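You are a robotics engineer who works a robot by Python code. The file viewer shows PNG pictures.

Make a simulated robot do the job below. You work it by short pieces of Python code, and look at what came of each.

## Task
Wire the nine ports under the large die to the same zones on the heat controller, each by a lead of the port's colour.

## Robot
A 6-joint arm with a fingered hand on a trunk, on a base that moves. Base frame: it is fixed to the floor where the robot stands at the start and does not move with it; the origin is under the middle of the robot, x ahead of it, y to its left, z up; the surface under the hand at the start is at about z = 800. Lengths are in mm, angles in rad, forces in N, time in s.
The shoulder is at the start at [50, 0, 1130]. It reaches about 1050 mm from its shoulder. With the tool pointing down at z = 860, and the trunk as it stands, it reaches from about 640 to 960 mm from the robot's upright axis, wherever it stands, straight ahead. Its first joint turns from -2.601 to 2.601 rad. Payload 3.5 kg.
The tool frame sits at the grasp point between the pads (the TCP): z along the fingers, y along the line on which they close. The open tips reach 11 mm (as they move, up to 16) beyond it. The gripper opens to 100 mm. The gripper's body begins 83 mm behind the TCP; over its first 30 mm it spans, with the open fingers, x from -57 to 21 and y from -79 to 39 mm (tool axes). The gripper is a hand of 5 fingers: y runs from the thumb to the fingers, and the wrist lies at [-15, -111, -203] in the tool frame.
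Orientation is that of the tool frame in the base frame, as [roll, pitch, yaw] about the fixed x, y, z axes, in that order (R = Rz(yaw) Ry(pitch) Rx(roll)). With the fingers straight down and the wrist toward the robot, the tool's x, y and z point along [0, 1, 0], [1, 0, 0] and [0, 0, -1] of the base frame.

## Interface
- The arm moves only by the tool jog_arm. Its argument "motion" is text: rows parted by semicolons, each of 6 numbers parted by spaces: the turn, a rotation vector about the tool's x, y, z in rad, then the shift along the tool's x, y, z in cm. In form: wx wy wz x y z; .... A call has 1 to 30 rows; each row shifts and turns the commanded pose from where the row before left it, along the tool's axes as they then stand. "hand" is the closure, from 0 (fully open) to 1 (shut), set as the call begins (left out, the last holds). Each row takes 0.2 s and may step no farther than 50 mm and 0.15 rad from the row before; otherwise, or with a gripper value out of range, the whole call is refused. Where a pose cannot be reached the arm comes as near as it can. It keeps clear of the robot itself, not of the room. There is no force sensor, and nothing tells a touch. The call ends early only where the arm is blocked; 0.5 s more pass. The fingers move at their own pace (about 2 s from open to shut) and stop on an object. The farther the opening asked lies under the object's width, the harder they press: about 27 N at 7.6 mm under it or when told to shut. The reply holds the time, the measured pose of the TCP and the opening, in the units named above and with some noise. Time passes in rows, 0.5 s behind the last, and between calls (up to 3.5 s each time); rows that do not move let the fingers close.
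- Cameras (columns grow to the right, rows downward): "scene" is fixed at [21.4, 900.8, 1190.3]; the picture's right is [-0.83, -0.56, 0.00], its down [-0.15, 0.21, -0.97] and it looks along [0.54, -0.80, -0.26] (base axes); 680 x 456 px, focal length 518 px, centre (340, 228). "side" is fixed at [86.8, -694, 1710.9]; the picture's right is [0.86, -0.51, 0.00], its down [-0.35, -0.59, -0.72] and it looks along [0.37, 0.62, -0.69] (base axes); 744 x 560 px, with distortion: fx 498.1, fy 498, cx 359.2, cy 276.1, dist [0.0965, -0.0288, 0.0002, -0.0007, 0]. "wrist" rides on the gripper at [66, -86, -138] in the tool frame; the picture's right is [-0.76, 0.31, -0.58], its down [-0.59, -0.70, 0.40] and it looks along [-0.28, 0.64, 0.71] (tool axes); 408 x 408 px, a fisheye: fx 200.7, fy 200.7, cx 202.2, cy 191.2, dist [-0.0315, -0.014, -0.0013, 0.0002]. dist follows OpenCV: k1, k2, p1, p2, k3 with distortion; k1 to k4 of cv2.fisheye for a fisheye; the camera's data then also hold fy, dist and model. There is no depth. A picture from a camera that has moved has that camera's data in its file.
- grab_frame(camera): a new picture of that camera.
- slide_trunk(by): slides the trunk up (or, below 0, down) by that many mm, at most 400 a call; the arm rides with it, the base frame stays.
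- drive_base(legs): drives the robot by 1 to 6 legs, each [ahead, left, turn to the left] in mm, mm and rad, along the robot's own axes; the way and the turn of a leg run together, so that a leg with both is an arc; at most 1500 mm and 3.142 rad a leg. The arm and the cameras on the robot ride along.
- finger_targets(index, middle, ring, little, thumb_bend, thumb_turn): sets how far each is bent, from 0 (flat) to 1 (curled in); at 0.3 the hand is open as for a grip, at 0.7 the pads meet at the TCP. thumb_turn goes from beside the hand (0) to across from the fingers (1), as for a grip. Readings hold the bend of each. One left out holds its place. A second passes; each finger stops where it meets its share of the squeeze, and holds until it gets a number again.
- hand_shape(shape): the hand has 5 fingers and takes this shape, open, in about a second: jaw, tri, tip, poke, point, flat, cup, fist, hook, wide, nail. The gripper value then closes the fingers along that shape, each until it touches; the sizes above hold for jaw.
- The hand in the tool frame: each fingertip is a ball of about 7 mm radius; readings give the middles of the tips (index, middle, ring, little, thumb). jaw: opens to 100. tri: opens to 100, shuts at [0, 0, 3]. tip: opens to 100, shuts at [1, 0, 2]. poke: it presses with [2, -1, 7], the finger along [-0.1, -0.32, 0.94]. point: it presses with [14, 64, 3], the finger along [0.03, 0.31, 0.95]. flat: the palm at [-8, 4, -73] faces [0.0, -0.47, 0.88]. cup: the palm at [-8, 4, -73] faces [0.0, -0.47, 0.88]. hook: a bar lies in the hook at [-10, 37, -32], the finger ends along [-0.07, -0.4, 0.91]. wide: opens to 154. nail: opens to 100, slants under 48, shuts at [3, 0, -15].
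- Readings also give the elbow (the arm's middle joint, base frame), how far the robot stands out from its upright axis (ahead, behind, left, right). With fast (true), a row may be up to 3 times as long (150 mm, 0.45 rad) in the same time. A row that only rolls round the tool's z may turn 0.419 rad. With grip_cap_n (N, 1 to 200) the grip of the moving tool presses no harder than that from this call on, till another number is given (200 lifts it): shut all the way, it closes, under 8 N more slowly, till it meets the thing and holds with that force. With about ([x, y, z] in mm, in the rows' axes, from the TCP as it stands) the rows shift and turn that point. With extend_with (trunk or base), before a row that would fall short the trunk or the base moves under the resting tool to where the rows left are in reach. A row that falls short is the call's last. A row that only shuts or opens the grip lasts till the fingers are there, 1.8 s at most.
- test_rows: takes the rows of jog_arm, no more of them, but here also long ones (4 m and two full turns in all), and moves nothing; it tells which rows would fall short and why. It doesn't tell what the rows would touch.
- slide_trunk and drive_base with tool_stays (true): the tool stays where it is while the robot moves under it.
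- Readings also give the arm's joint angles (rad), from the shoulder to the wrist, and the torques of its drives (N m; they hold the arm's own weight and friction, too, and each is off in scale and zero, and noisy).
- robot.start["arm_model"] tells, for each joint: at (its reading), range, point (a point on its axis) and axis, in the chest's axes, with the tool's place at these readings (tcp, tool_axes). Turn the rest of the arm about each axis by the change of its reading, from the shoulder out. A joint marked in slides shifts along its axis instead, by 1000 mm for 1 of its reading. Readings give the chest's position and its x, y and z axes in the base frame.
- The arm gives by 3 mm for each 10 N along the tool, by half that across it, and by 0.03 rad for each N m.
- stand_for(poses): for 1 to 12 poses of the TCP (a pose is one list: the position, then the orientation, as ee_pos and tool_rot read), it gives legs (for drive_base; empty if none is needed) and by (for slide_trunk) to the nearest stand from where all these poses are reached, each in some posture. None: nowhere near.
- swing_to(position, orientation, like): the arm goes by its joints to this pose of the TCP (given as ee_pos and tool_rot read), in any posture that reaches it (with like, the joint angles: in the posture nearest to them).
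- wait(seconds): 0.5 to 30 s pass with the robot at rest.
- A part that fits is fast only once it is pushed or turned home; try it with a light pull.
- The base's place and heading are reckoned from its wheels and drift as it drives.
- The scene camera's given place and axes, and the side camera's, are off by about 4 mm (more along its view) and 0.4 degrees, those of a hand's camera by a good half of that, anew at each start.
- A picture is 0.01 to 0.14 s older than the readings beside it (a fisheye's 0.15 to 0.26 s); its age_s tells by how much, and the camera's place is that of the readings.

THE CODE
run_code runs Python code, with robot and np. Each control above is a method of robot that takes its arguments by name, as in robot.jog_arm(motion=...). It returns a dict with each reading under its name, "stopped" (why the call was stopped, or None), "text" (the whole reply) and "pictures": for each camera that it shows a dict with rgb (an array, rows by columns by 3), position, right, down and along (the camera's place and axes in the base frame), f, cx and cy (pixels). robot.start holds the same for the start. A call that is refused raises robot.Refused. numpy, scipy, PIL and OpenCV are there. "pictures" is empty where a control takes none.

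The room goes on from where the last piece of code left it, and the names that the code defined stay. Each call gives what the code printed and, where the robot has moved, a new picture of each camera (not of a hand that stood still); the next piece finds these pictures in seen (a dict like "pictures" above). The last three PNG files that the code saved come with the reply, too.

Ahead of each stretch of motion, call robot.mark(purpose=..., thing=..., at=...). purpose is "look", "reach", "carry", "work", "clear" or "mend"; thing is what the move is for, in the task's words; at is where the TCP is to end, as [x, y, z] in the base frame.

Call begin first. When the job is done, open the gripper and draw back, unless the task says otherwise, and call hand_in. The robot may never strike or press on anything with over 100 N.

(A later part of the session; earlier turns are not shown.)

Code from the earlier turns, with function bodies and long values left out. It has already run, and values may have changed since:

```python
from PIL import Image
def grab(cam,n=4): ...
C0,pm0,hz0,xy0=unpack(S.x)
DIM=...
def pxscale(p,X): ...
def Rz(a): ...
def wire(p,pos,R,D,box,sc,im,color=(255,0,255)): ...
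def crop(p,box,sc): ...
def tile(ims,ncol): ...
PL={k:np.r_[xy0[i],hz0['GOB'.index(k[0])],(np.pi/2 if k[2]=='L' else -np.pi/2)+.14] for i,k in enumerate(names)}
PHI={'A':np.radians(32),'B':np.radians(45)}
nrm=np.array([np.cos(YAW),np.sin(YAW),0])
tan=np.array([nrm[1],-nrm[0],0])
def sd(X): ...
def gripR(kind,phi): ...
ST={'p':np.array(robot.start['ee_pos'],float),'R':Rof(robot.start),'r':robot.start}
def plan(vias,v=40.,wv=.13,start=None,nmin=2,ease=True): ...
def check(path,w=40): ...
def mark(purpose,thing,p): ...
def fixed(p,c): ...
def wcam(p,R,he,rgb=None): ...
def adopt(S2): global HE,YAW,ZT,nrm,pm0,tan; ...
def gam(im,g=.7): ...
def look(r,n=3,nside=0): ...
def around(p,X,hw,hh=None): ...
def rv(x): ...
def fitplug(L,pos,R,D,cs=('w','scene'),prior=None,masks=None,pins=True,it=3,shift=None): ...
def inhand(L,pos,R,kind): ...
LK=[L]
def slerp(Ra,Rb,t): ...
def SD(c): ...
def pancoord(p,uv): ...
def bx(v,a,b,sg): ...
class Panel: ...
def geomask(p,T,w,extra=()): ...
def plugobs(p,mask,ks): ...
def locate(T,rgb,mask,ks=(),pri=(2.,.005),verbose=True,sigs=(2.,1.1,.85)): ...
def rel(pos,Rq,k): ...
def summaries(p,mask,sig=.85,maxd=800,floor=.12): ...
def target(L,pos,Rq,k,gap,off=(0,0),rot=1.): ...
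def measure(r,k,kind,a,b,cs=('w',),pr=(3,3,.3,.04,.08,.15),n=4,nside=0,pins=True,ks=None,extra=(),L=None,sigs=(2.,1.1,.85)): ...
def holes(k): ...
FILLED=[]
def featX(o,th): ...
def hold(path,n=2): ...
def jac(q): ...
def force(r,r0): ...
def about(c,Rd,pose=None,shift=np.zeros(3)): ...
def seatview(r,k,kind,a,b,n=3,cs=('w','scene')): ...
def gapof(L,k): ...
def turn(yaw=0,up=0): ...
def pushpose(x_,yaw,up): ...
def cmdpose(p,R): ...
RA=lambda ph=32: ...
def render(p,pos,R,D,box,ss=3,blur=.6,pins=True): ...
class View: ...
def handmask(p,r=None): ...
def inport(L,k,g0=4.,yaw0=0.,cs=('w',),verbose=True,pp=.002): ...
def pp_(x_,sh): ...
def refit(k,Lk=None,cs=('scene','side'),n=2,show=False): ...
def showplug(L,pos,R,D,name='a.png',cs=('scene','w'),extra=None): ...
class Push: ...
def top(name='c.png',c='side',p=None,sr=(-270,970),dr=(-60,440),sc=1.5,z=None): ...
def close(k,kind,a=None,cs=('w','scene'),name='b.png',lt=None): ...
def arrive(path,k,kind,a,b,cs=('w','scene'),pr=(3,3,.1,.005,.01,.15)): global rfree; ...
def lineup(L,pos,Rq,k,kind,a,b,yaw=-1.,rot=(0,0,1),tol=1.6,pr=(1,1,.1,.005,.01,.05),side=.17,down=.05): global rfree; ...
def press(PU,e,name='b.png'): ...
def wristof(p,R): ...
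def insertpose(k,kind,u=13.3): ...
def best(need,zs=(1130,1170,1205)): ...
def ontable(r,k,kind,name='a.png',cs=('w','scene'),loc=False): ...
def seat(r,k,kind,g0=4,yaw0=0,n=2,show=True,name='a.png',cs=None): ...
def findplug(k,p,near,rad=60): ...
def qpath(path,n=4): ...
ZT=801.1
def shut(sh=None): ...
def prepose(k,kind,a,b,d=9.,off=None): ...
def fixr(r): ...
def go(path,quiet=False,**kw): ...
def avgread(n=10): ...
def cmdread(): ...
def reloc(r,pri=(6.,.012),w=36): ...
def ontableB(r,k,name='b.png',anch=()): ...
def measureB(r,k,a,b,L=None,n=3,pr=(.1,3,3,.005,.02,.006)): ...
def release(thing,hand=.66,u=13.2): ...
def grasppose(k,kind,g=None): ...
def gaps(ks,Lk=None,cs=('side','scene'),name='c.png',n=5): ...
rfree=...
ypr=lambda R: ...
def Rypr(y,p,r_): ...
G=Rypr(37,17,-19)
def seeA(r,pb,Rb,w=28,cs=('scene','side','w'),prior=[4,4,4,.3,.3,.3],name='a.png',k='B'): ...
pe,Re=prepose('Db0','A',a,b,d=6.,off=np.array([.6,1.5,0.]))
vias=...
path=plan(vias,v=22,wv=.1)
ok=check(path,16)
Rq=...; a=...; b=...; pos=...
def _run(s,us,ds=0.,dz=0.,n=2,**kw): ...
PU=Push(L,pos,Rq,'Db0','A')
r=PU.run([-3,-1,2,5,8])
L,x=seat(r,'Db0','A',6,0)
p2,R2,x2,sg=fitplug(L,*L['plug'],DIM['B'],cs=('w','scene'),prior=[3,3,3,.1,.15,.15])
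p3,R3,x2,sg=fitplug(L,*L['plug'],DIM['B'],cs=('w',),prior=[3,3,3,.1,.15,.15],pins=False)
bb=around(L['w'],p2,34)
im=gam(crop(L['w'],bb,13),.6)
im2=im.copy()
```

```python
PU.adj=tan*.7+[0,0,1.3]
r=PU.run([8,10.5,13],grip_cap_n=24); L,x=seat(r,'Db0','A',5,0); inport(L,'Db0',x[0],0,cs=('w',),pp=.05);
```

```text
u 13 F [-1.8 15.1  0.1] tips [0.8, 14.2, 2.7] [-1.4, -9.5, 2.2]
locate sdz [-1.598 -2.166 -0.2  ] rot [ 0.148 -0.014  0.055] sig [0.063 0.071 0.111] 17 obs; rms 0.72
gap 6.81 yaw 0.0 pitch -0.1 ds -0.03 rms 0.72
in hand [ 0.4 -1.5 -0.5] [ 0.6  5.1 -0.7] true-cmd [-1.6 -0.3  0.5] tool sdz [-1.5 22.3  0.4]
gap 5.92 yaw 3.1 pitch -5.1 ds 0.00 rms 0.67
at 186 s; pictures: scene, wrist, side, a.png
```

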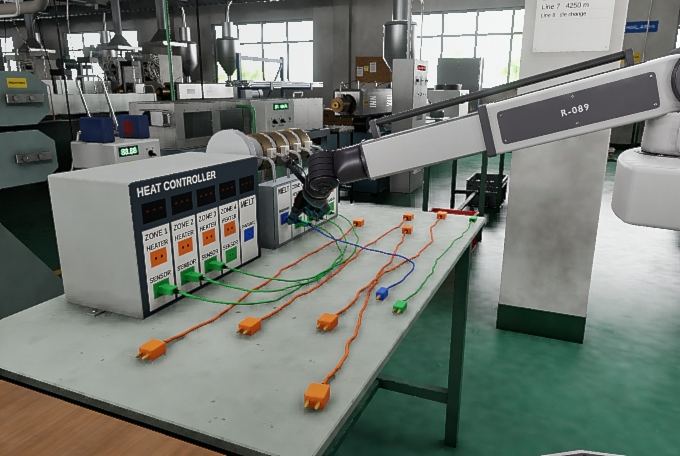

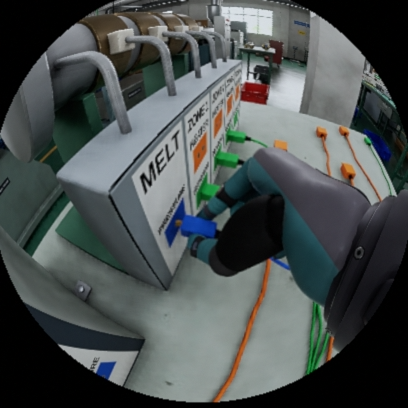

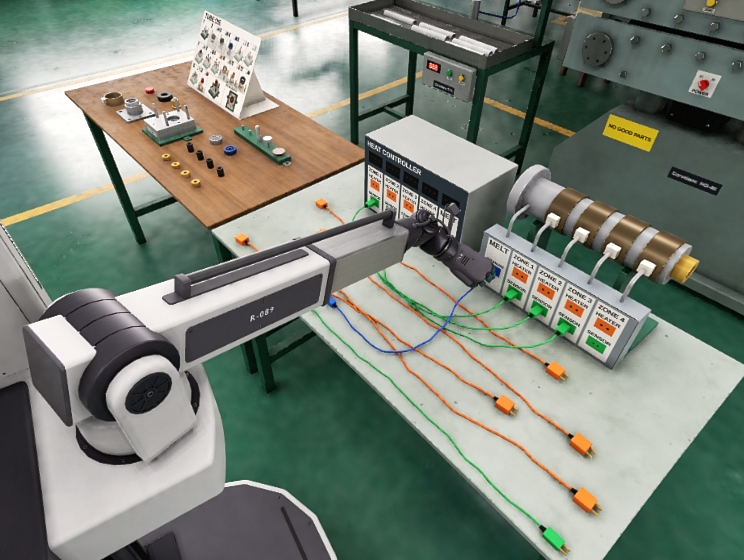

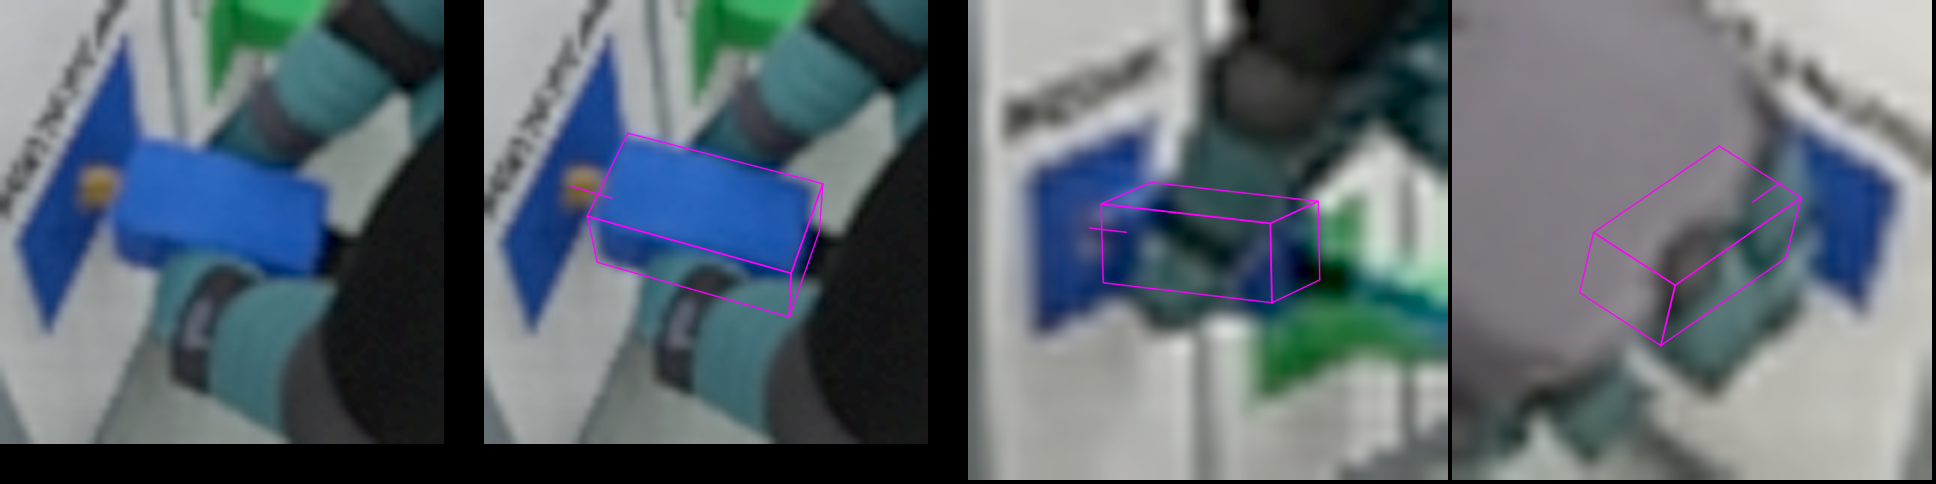

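```python
r=PU.run([16,19],grip_cap_n=200); L,x=seat(r,'Db0','A',3,0); inport(L,'Db0',x[0],0,cs=('w',),pp=.05);
```

```text
u 19 F [-1.4 15.7 -0.6] tips [0.8, 15.4, 2.8] [-2.3, -9.3, 1.9]
locate sdz [-0.412 -2.741  0.829] rot [-0.054  0.087  0.093] sig [0.066 0.071 0.115] 16 obs; rms 0.68
gap 0.62 yaw 0.3 pitch -0.1 ds -0.16 rms 0.58
in hand [ 1.1 -2.7 -1.5] [ 0.6  5.  -0.4] true-cmd [-2.2 -0.2  1.8] tool sdz [-2.7 16.9  1.4]
gap -0.11 yaw 3.3 pitch -5.2 ds -0.06 rms 0.55
at 187 s; pictures: scene, wrist, side, a.png
```

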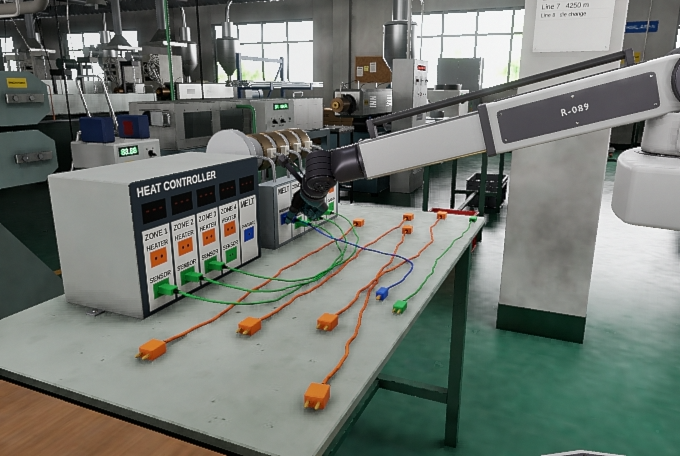

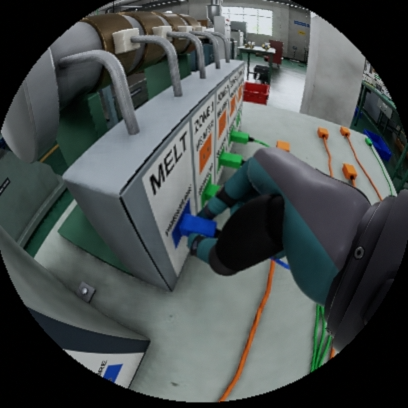

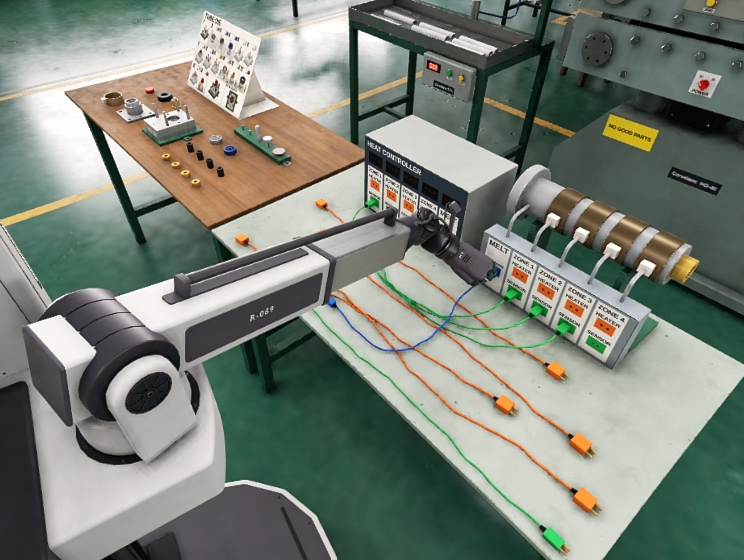

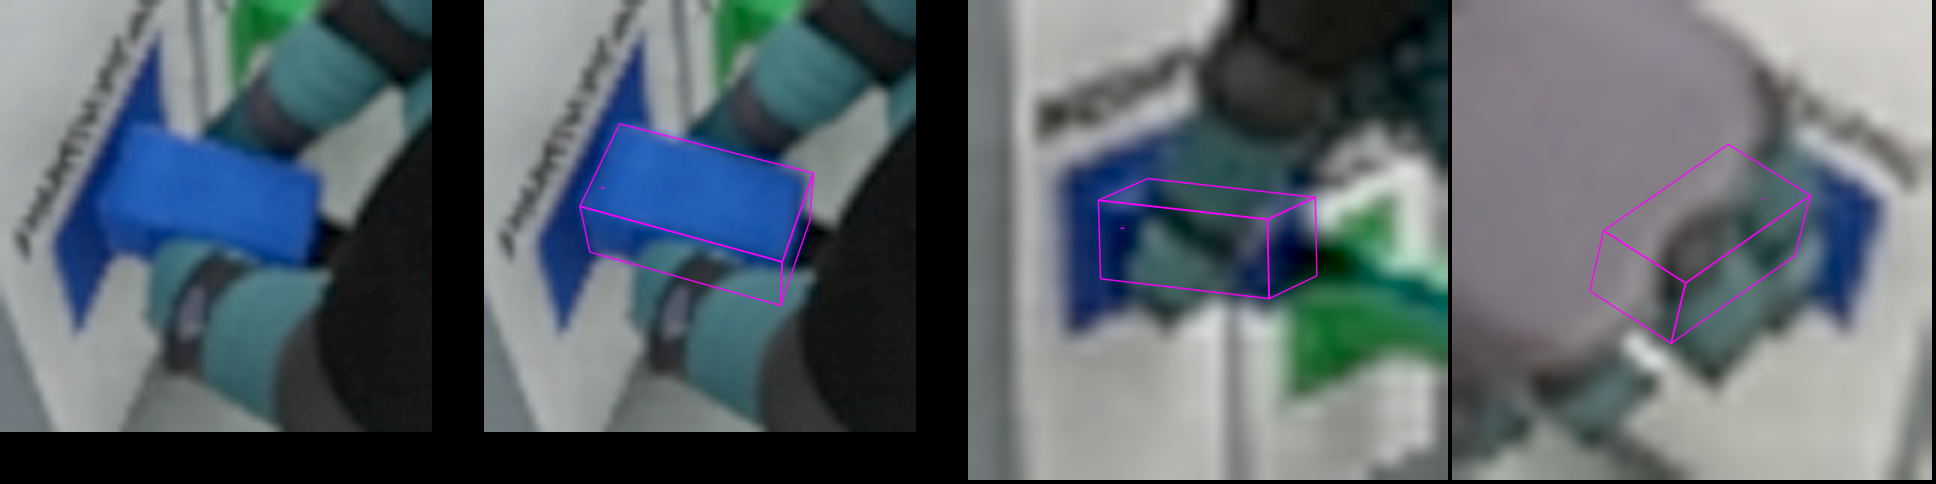

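```python
r=PU.run([21.3],n=1); L,x=seat(r,'Db0','A',.5,0,show=False)
r=PU.run([18,14.5,11.3]); L,x=seat(r,'Db0','A',.5,0)
Lk={c:fixed(grab(c,3),c) for c in ('scene','side')}
for k_ in ['OaR','OcR','OdR','ObR','GdR']: refit(k_,Lk)
top(p=Lk['side']);
```

```text
u 21.3 F [-0.3 20.4 -2.1] tips [0.8, 15.4, 2.8] [-2.6, -8.6, 0.8]
locate sdz [-1.048 -1.633  0.465] rot [-0.034  0.092  0.015] sig [0.065 0.072 0.118] 16 obs; rms 1.01
gap 0.46 yaw 0.7 pitch -0.1 ds -0.04 rms 0.56
in hand [ 0.5 -3.5 -1.6] [0.6 5.  0.2] true-cmd [-3.7 -0.2  2. ] tool sdz [-3.3 16.1  1.5]
u 11.3 F [ 1.3 -3.5 -2.7] tips [0.8, 15.4, 2.8] [-0.1, -10.5, 2.5]
locate sdz [-1.709 -1.088  0.47 ] rot [ 0.124  0.099 -0.135] sig [0.064 0.07  0.113] 17 obs; rms 0.59
gap 0.54 yaw 0.5 pitch 0.0 ds 0.11 rms 0.57
in hand [ 2.7 -2.7 -1.3] [ 0.7  5.4 -0.6] true-cmd [3.7 1.9 1. ] tool sdz [-2.4 18.4  1. ]
OaR moved [-0.1 -0.1] -0.1 now [695.9  99.1 808.8] -89.1
OcR moved [-0.  0.] -0.1 now [678.2 251.5 808.8] -83.6
OdR moved [ 1.  -3.3] 0.4 now [882.  300.  808.8] -88.8
ObR moved [0. 0.] 0.0 now [821.5 211.6 808.8] -91.0
GdR moved [-0.  0.] 0.0 now [882.4 395.4 806.1] -90.0
at 189 s; pictures: scene, wrist, side, a.png, c.png
```

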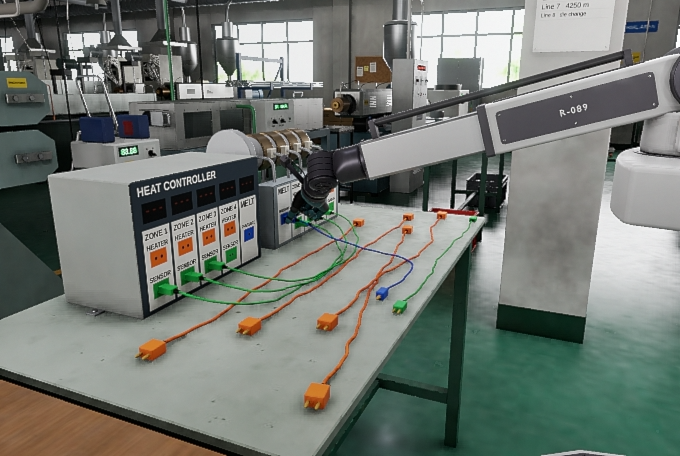

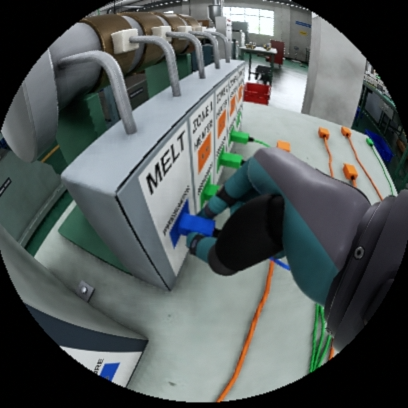

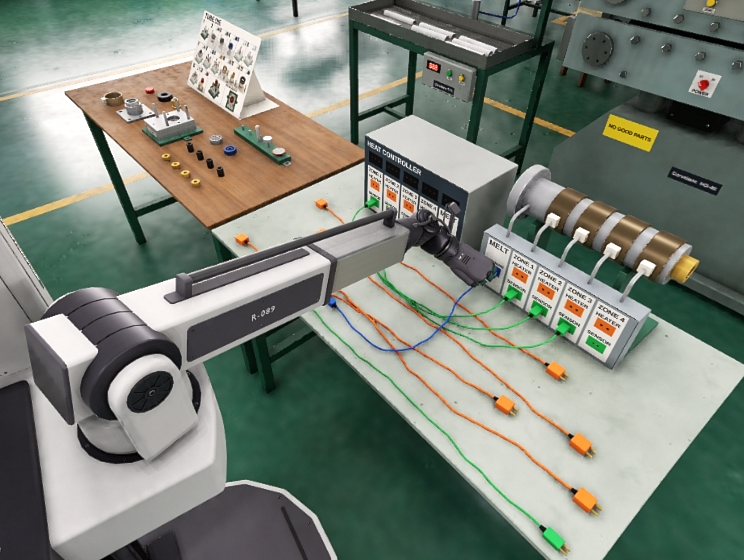

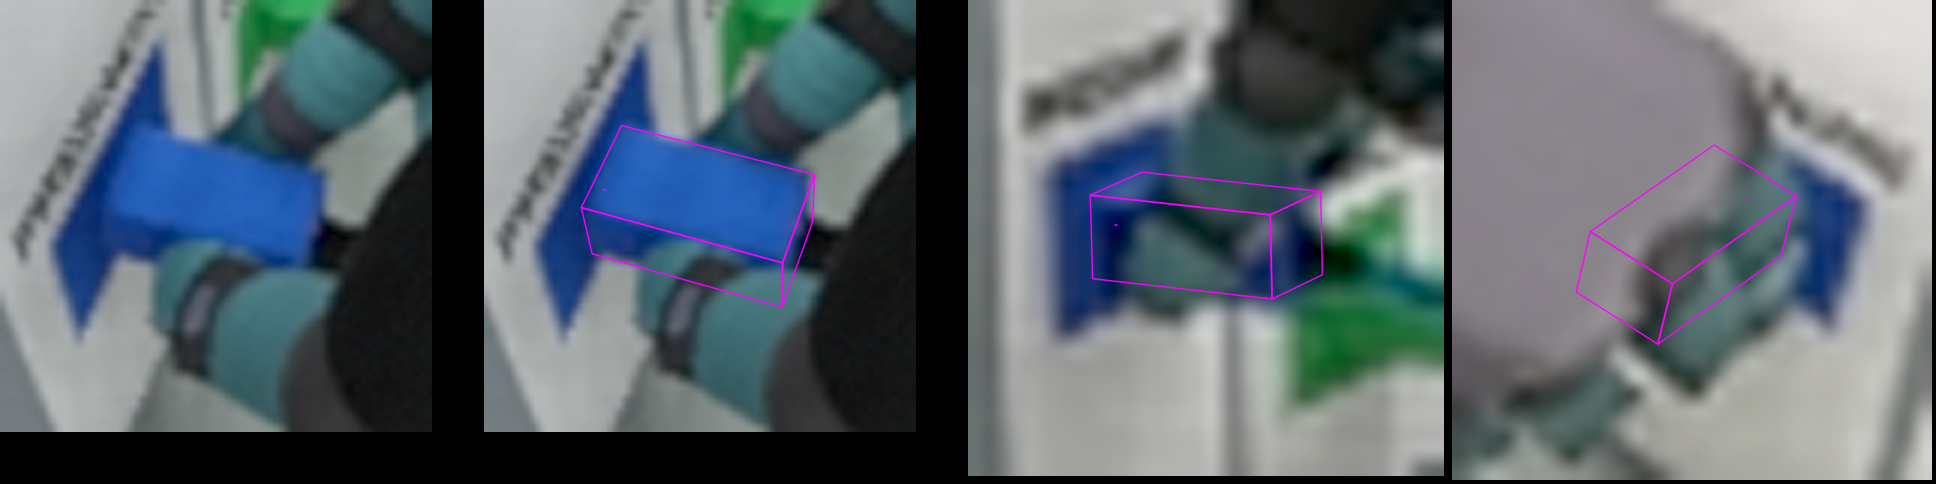

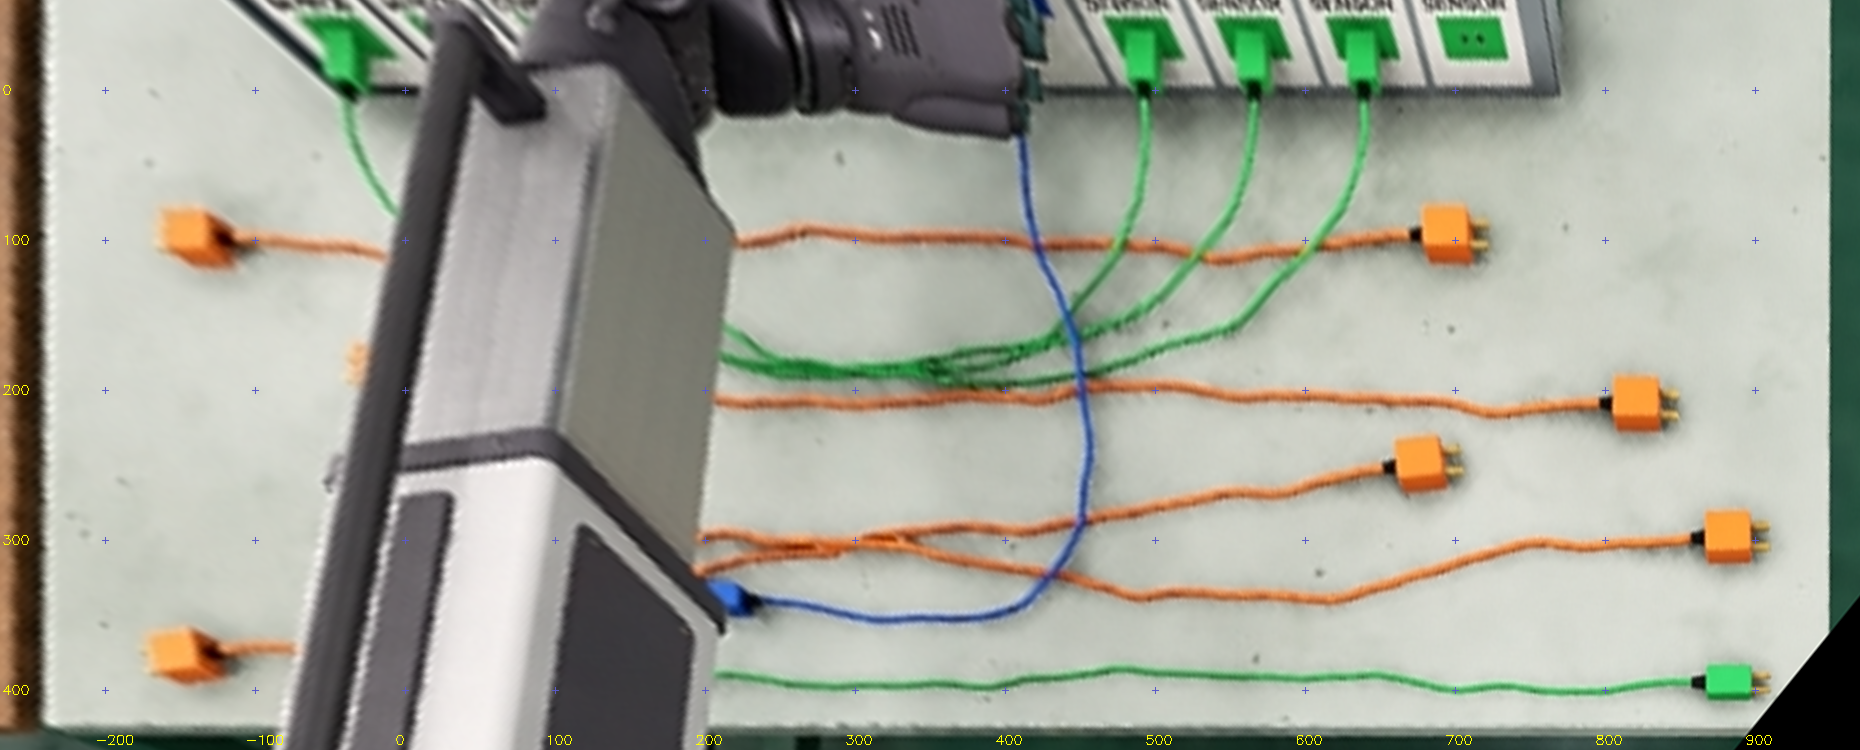

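```python
AFK={'G':{'A':5.5,'B':5.5},'B':{'A':4.5,'B':4.5},'O':{'A':5.,'B':4.5}}
def grasppose(k,kind,g=None):
    g=PL[k] if g is None else g; Rp=Rz(g[3]); p=g[:3]-AFK[k[0]][kind]*Rp[:,0]-(.3 if kind=='A' else -.3)*Rp[:,1]; p[2]=ZT+{'G':10.,'B':11.3,'O':12.3}[k[0]]
    return p,Rp@gripR(kind,PHI[kind])
k='OaR'; gp,gR=cmdpose(*grasppose(k,'B')); st=PU.at(13.2); c0=sd(st[0]); c1=sd(gp)
vias=[(SD(c0+[2,26,24]),st[1]),(SD([560,115,900]),slerp(st[1],gR,.5)),(gp+[0,0,30],gR),(gp,gR)]
path=plan(vias,start=st)
r=release('blue lead plug in the die melt port',.66,13.2)
ok=check(path,43); print(qpath(path,2))
if ok:
    mark('reach','orange lead plug for die zone 1',gp); r=go(hold(path),quiet=True,hand=.59,grip_cap_n=16); print(r['width'],r['fingertips'][0],r['fingertips'][4]); L,aw,bw,bs=ontableB(r,k)
```

```text
19 rows; clearance {'ctl': (57.5, 22, 0), 'diebox': (24.9, 4, 0), 'table': (2.8, 4, 18)} every row is in reach
[[-0.3   1.31  0.2  -0.95 -0.96  2.36]
 [-0.27  1.31  0.15 -0.95 -0.92  2.15]
 [-0.22  1.31  0.13 -0.95 -0.87  1.86]
 [-0.17  1.32  0.12 -0.95 -0.82  1.57]
 [-0.12  1.32  0.12 -0.93 -0.76  1.27]
 [-0.07  1.33  0.13 -0.9  -0.71  0.96]
 [-0.02  1.32  0.14 -0.86 -0.65  0.65]
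 [ 0.03  1.31  0.16 -0.82 -0.6   0.33]
 [ 0.07  1.27  0.18 -0.8  -0.54  0.05]
 [ 0.07  1.22  0.19 -0.87 -0.5   0.11]
 [ 0.07  1.22  0.19 -0.87 -0.5   0.11]]
36.2 [0.2, 27.1, 3.7] [-0.6, -28.6, 2.8]
locate sdz [-1.603 -1.119 -0.826] rot [-0.266  0.44   0.099] sig [0.37  0.211 0.294] 13 obs; rms 0.91
side [ 6.1 -2.  -3.9] [ 0.5  0.2 -0.6] moved [0.5 0. ] | wrist [ 6.1 -1.2 -3.6] [ 0.5  0.2 -0.5] true-cmd [ 1.5  1.8 -0.5]
at 194 s; pictures: scene, wrist, side, b.png
```

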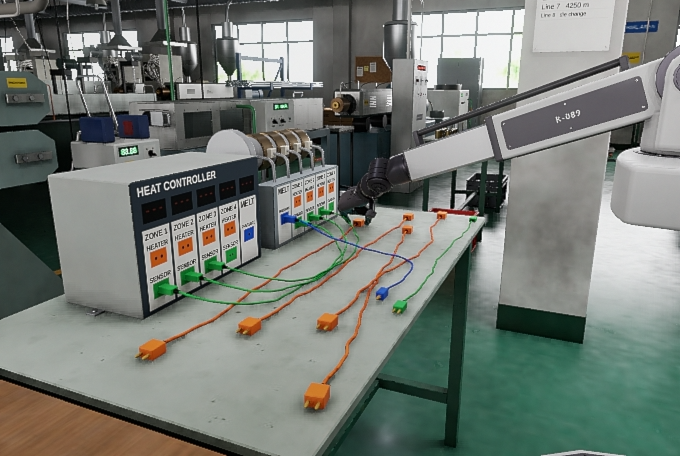

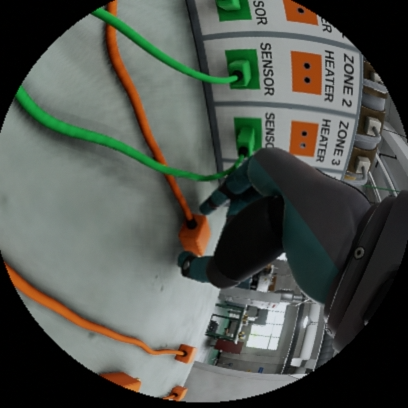

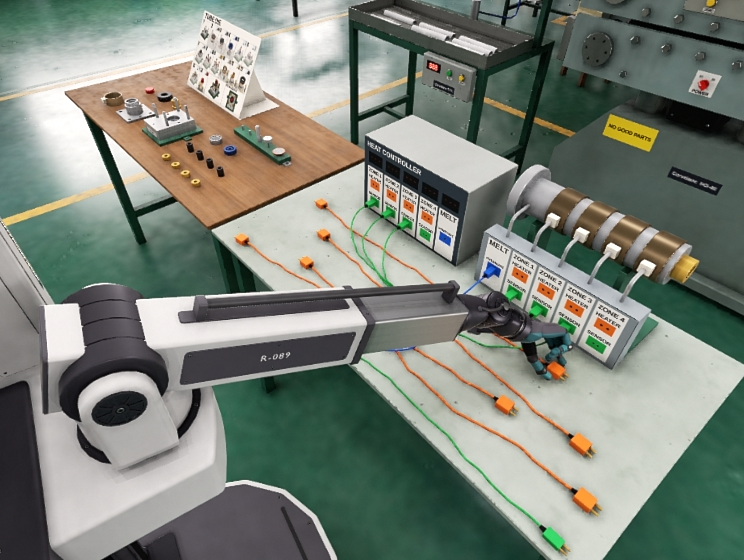

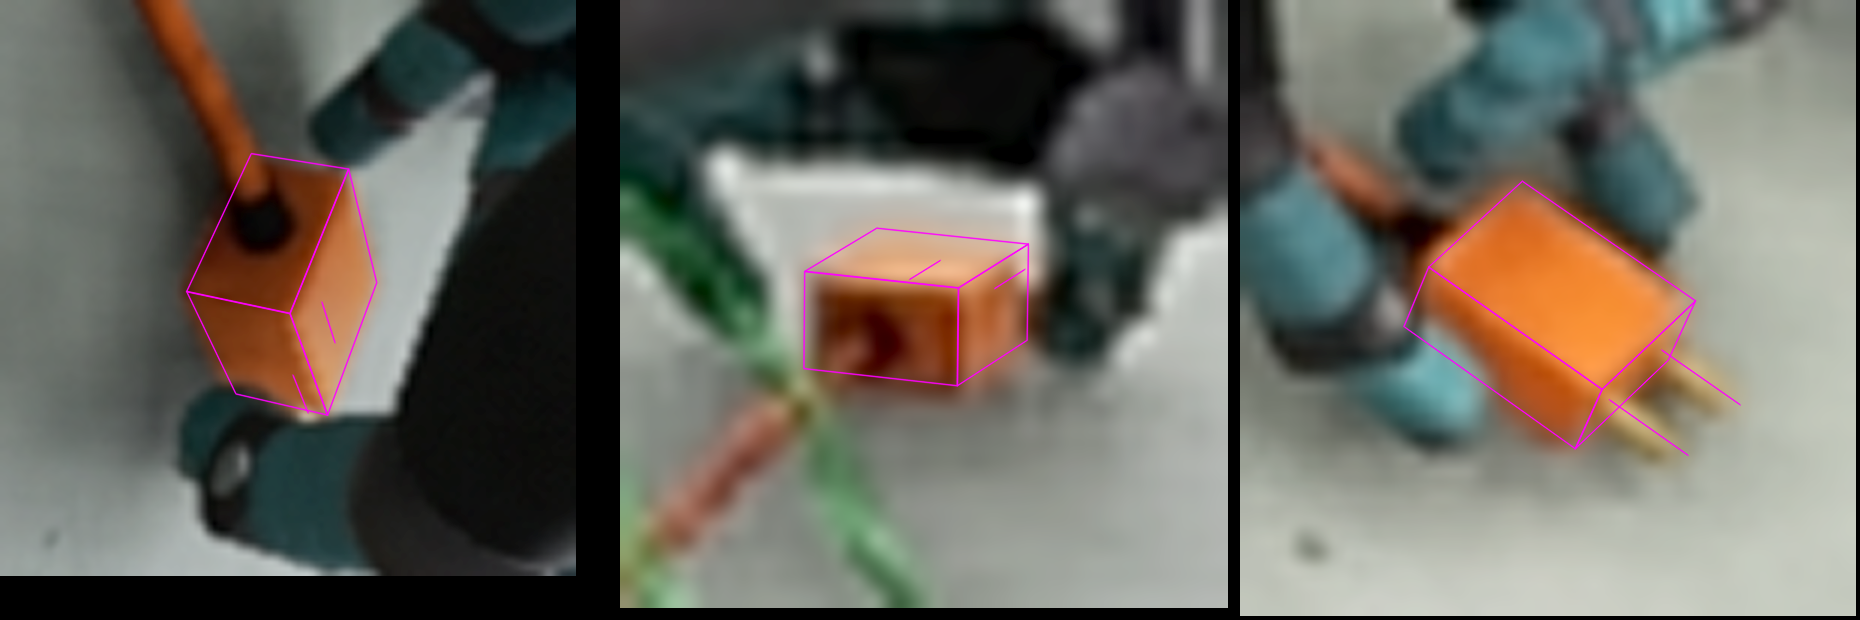

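```python
r=shut(); L,aw,bw,bs=ontableB(r,k); print(r['bend'])
```

```text
closed w 19.5 [3.4, 14.4, 2.8] [0.4, -19.8, 2.7]
locate sdz [-1.148 -0.914  0.165] rot [-0.202  0.404  0.092] sig [0.365 0.21  0.292] 13 obs; rms 0.76
side [ 4.8 -0.5 -5. ] [0.4 0.1 6.6] moved [-0.9  1.6] | wrist [ 4.9 -1.6 -4. ] [0.4 0.1 6.6] true-cmd [1.6 1.9 0.7]
[0.63, 0.95, 0.96, 1.0, 0.6, 1.0]
at 196 s; pictures: scene, wrist, side, b.png
```

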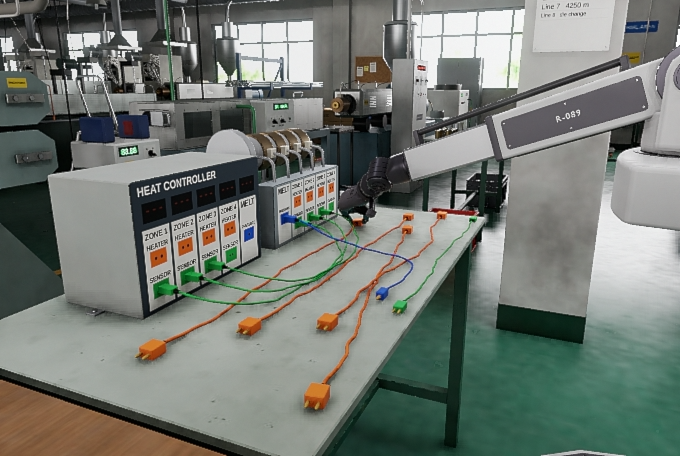

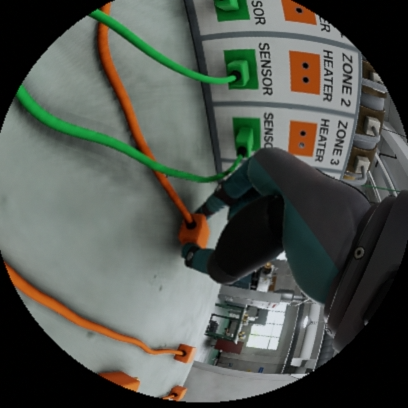

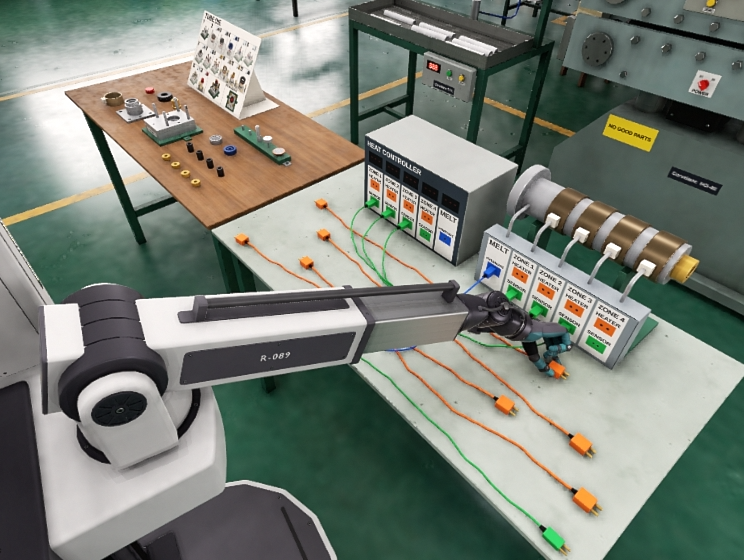

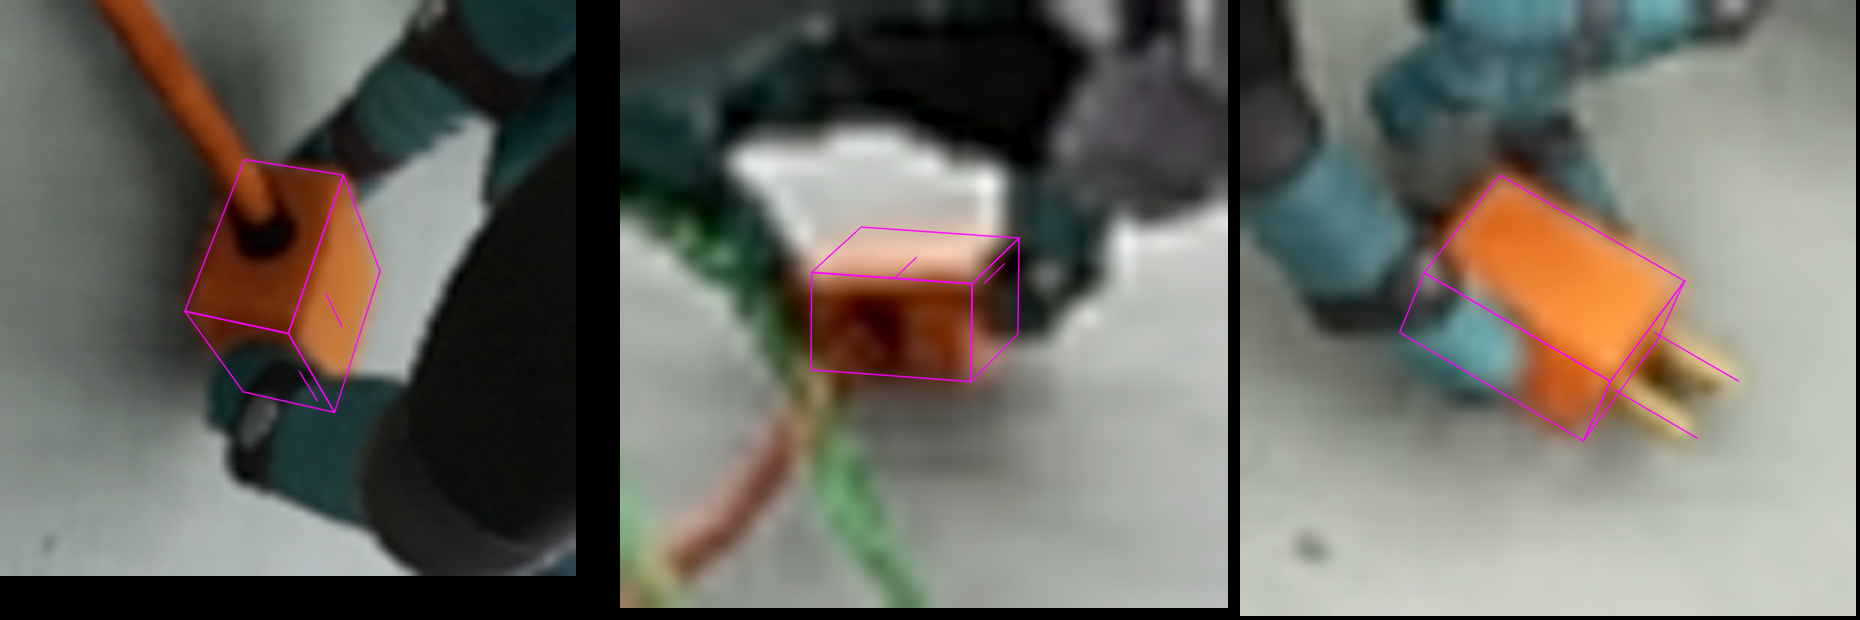

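```python
aw=np.array([4.9,-1.2,-4.]); bw=np.radians([0,0,6.])
pe,Re=prepose('Do1','B',aw,bw,d=7.,off=np.array([.5,.7,0.])); c0=sd(ST['p']); c1=sd(pe)
vias=[(ST['p']+[0,0,25]-nrm*4,ST['R']),(SD([630,135,880]),slerp(ST['R'],Re,.45)),(SD([535,105,903]),slerp(ST['R'],Re,.9)),(pe-nrm*18,Re),(pe,Re)]
path=plan(vias,v=34); ok=check(path,25); print([sd(t_[0]).round().tolist() for t_ in path])
if ok:
    mark('carry','orange lead plug to die zone 1',pe); r=go(path[:6],quiet=True); print(r['width'],r['fingertips'][0],r['fingertips'][4])
    Wn=grab('wrist',2); Image.fromarray(tile([gam(crop(p_,(165,195,245,285),8),.6) for p_ in (L['w'],Wn)],2)).save('a.png')
```

```text
15 rows; clearance {'diebox': (26.5, 10, 14), 'cond': (41.4, 10, 14), 'table': (19.2, 4, 0)} every row is in reach
[[692.0, 101.0, 829.0], [685.0, 112.0, 855.0], [674.0, 120.0, 863.0], [663.0, 126.0, 868.0], [651.0, 131.0, 873.0], [638.0, 134.0, 877.0], [624.0, 135.0, 882.0], [608.0, 133.0, 888.0], [590.0, 129.0, 894.0], [571.0, 123.0, 898.0], [551.0, 114.0, 902.0], [530.0, 101.0, 903.0], [512.0, 73.0, 903.0], [509.0, 50.0, 903.0], [509.0, 41.0, 903.0]]
17.0 [1.4, 14.5, 3.4] [5.1, -21.0, 3.6]
at 198 s; pictures: scene, wrist, side, a.png
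```

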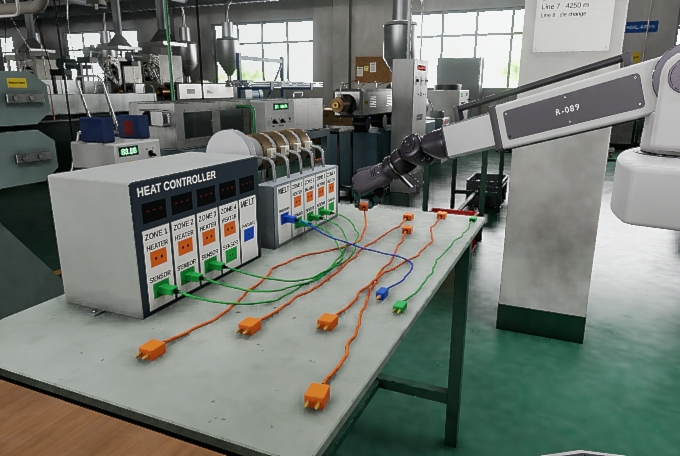

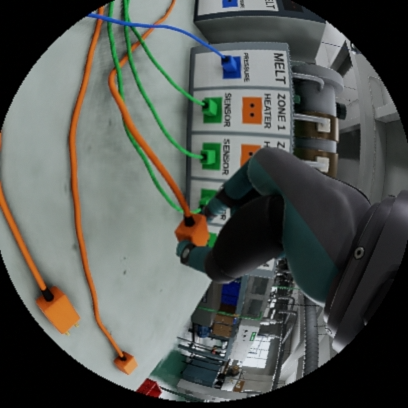

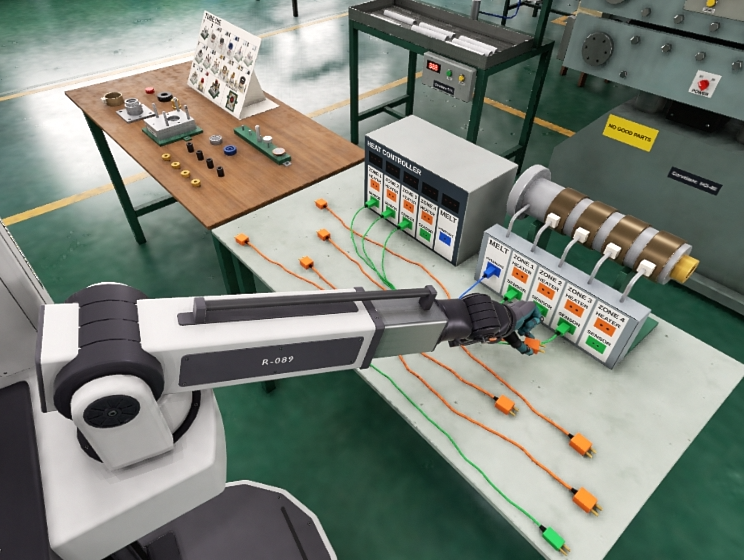

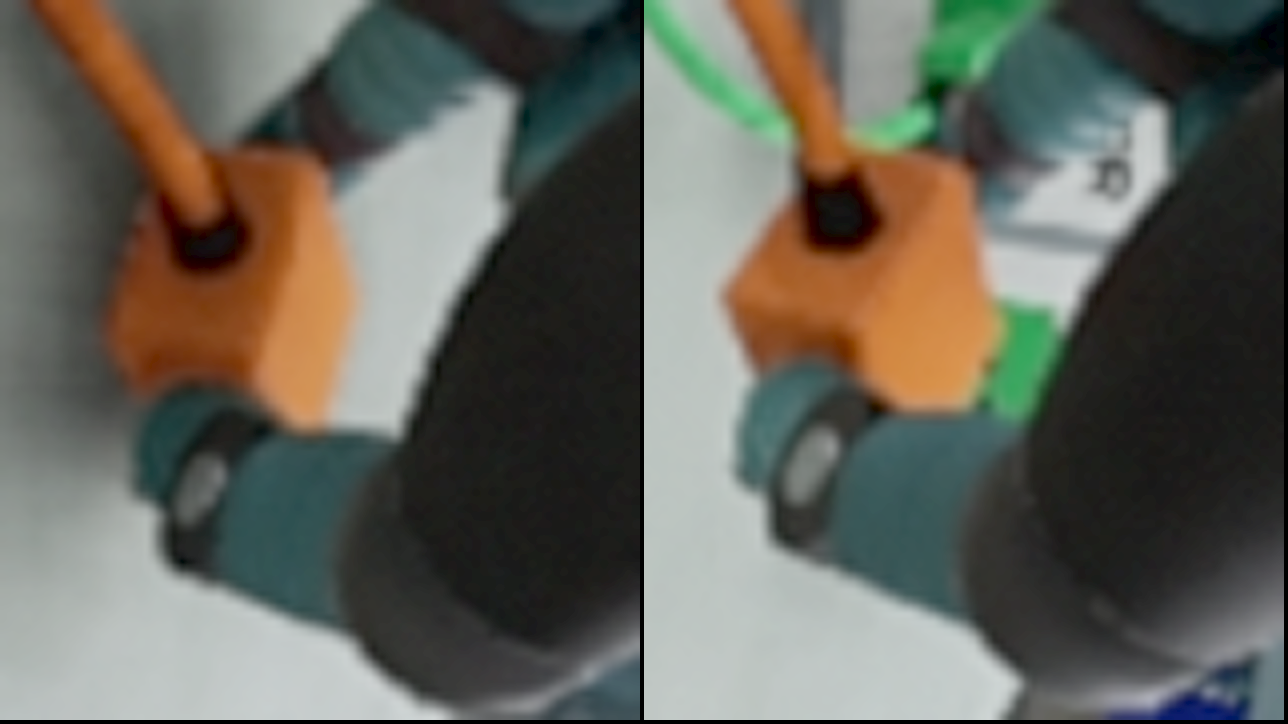

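```python
def seeB(r,a,b,k='O',cs=('scene','side','w'),prior=[4,4,4,.3,.3,.3],name='a.png',kind='B',w=25):
    D=DIM[k]; L=look(r,3,3); LK.append(L); Te=(np.array(r['ee_pos']),ST['R']); G=Te[1]@gripR(kind,PHI[kind]).T
    ex=[(Te[0]+G@a,26)]+[(pm0[j]-nrm*d_,rr_) for j in FILLED for d_,rr_ in((8,19),(24,19),(45,10))]
    Tl,ob=locate(Te,L['w']['rgb'],geomask(wcam(*Te,HE,L['w']['rgb']),Te,w,ex),()); L['T']=Tl; L['w']=wcam(*Tl,HE,L['w']['rgb']); G=Tl[1]@gripR(kind,PHI[kind]).T
    p1,R1,x,sg=fitplug(L,Tl[0]+G@a,G@rv(b),D,cs=cs,prior=prior,it=4); a,b=inhand(L,p1,R1,kind); print(sd(p1).round(1),ypr(R1),'in hand',a.round(1),np.degrees(b).round(1),'true-cmd sdz',(sd(Tl[0])-sd(ST['p'])).round(1))
    showplug(L,p1,R1,D,name=name,cs=('w','scene','side')); return L,p1,R1,a,b
L,p1,R1,a,b=seeB(r,aw,np.radians([15,0,-3]))
print(r['text'])
```

```text
locate sdz [-1.18  -0.938 -0.389] rot [-0.37   0.05  -0.162] sig [0.484 0.204 0.579] 16 obs; rms 0.72
[643.2 133.7 871.5] [-62.2  -2.5   5.9] in hand [ 3.5 -3.4 -4.7] [ 6.  -2.6 -5.9] true-cmd sdz [ 0.3 -1.5 -0.8]
time_s: 197.4
ee_pos: [745.0, -289.2, 876.6]
tool_rot: [-3.139, 0.735, 2.345]
width: 17.0
shape: tip
bend: [0.64, 1.0, 1.0, 1.0, 0.6, 0.99]
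fingertips: [[1.4, 14.5, 3.4], [-8.2, -15.2, -48.6], [-23.6, -19.5, -55.1], [-32.8, -17.5, -63.0], [5.1, -21.0, 3.6]]
joint angles: [0.155, 1.278, 0.0, 0.106, 0.431, -0.386, -1.508]
joint torques: [-0.12, 15.62, 0.8, -7.04, 0.27, 0.78, 0.4]
elbow: [484.6, -262.3, 1065.5]
joints allow a turn about the tool's z of: [0.175, -2.443]
trunk travel left (down, up): [-702.0, 8.0]
robot x, y, heading: [-24.7, -191.7, 0.007]
stands out: [795.0, 321.0, 310.0, 310.0]
chest position: [-26.4, -189.2, 1205.7]
chest axes: [[1.0, 0.0013, 0.0005], [-0.0013, 1.0, -0.0005], [-0.0005, 0.0005, 1.0]]
at 198 s; pictures: a.png
```

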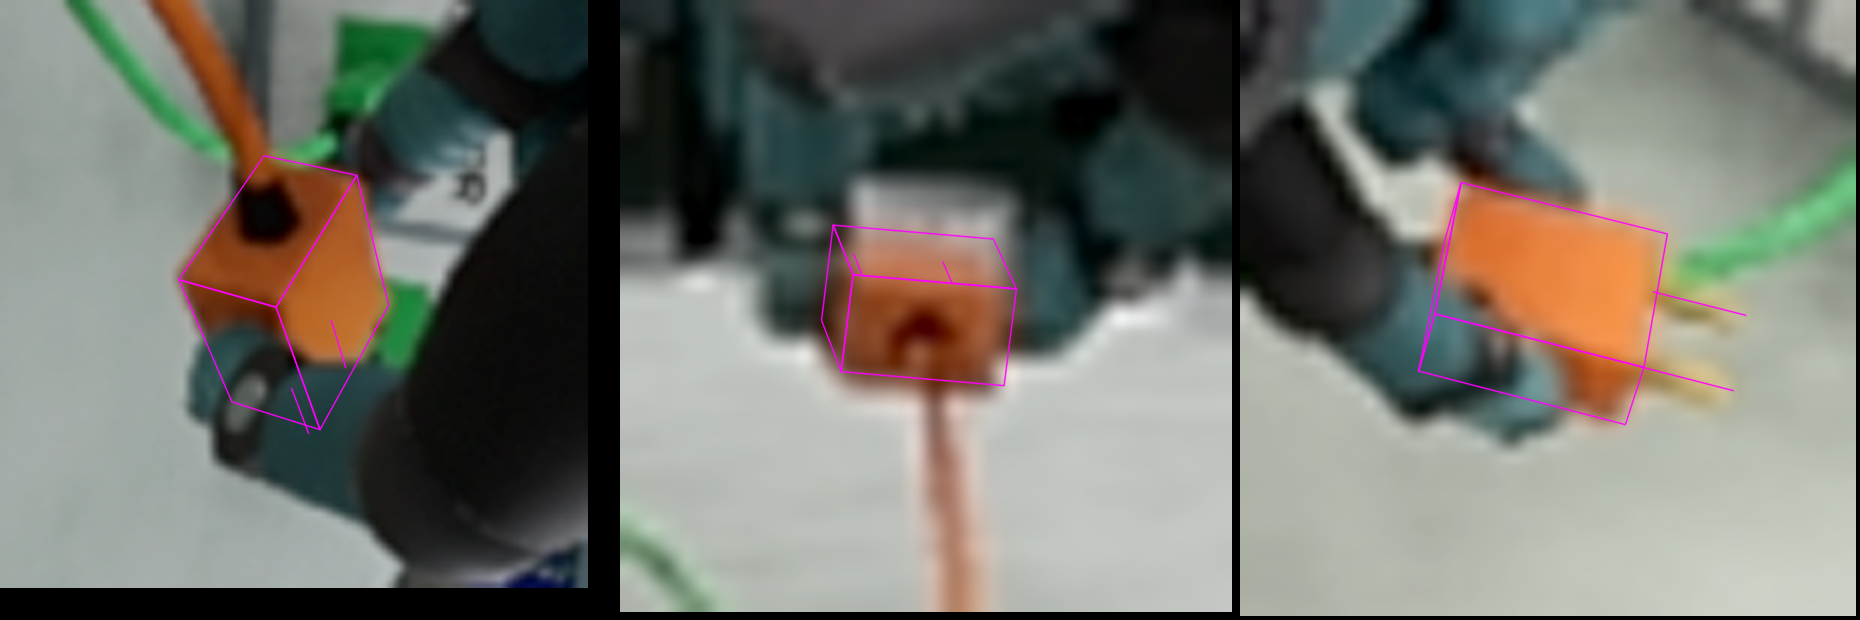

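```python
aw,bw=a,b
pe,Re=prepose('Do1','B',aw,bw*.8,d=7.,off=np.array([.5,.7,0.]))
vias=[(SD([535,105,903]),slerp(ST['R'],Re,.82)),(pe-nrm*18,Re),(pe,Re)]
path=plan(vias,v=32); ok=check(path,25)
def measureB(r,k,a,b,L=None,n=3,pr=(.5,3,3,.1,.06,.1),pj_=[2,2,2,.08,.06,.08]):
    L,pos,Rq,a,b=measure(r,k,'B',a,b,cs=('w',),n=n,nside=2,pr=pr,L=L); D=DIM[k[1].upper()]
    pj,Rj,x,sg=fitplug(L,pos,Rq,D,cs=('w','scene'),prior=pj_); print('joint:',rel(pj,Rj,k),x[:3].round(1),sg.round(2))
    aj,bj=inhand(L,pj,Rj,'B'); print('joint in hand',aj.round(1),np.degrees(bj).round(1),'true-cmd',L['T'][0]-ST['p']); L['alt']=[(pj,Rj)]; L['abj']=(aj,bj)
    ims=[]
    for c,ov in (('w',1),('scene',0),('scene',1)):
        hw=int(pxscale(L[c],pj)*42)+2; sc=int(640/2/hw); bb=around(L[c],pj,hw); im=gam(crop(L[c],bb,sc),.7)
        if ov: wire(L[c],pj,Rj,D,bb,sc,im); holes(k)(L[c],bb,sc,im)
        ims.append(im)
    Image.fromarray(tile(ims,3)).save('a.png')
    return L,pj,Rj
if ok:
    r=go(hold(path),quiet=True); rfree=r; print(r['width'],r['fingertips'][0],r['fingertips'][4],r['joint angles']); L,pos,Rq=measureB(r,'Do1',aw,bw)
```

```text
11 rows; clearance {'diebox': (28.0, 10, 10), 'cond': (43.0, 10, 10)} every row is in reach
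16.0 [3.3, 14.2, 2.7] [2.7, -21.0, 3.2] [0.108, 1.389, 0.0, 0.241, 0.862, -1.169, -2.47]
locate sdz [-0.983 -0.428 -0.668] rot [0.097 0.189 0.116] sig [0.176 0.07  0.115] 19 obs; rms 0.84
in hand [ 3.2  -3.81 -3.79] [-2.4 -2.5  4.5] sig [0.36 0.29 0.23 0.01 0.01 0.01]
pin tip ds -4.51 d 3.58 dz -1.08; roll/pitch/yaw [-6.7 -0.3  9.5]
joint: pin tip ds -5.43 d 2.19 dz -1.67; roll/pitch/yaw [-6.5 -0.5  9.4] [ 1.5  0.8 -0.6] [0.32 0.2  0.14 0.01 0.   0.01]
joint in hand [ 4.7 -2.9 -4.3] [-2.2 -2.7  4.4] true-cmd [ 4.417  1.627 -1.956]
at 200 s; pictures: scene, wrist, side, a.png
```

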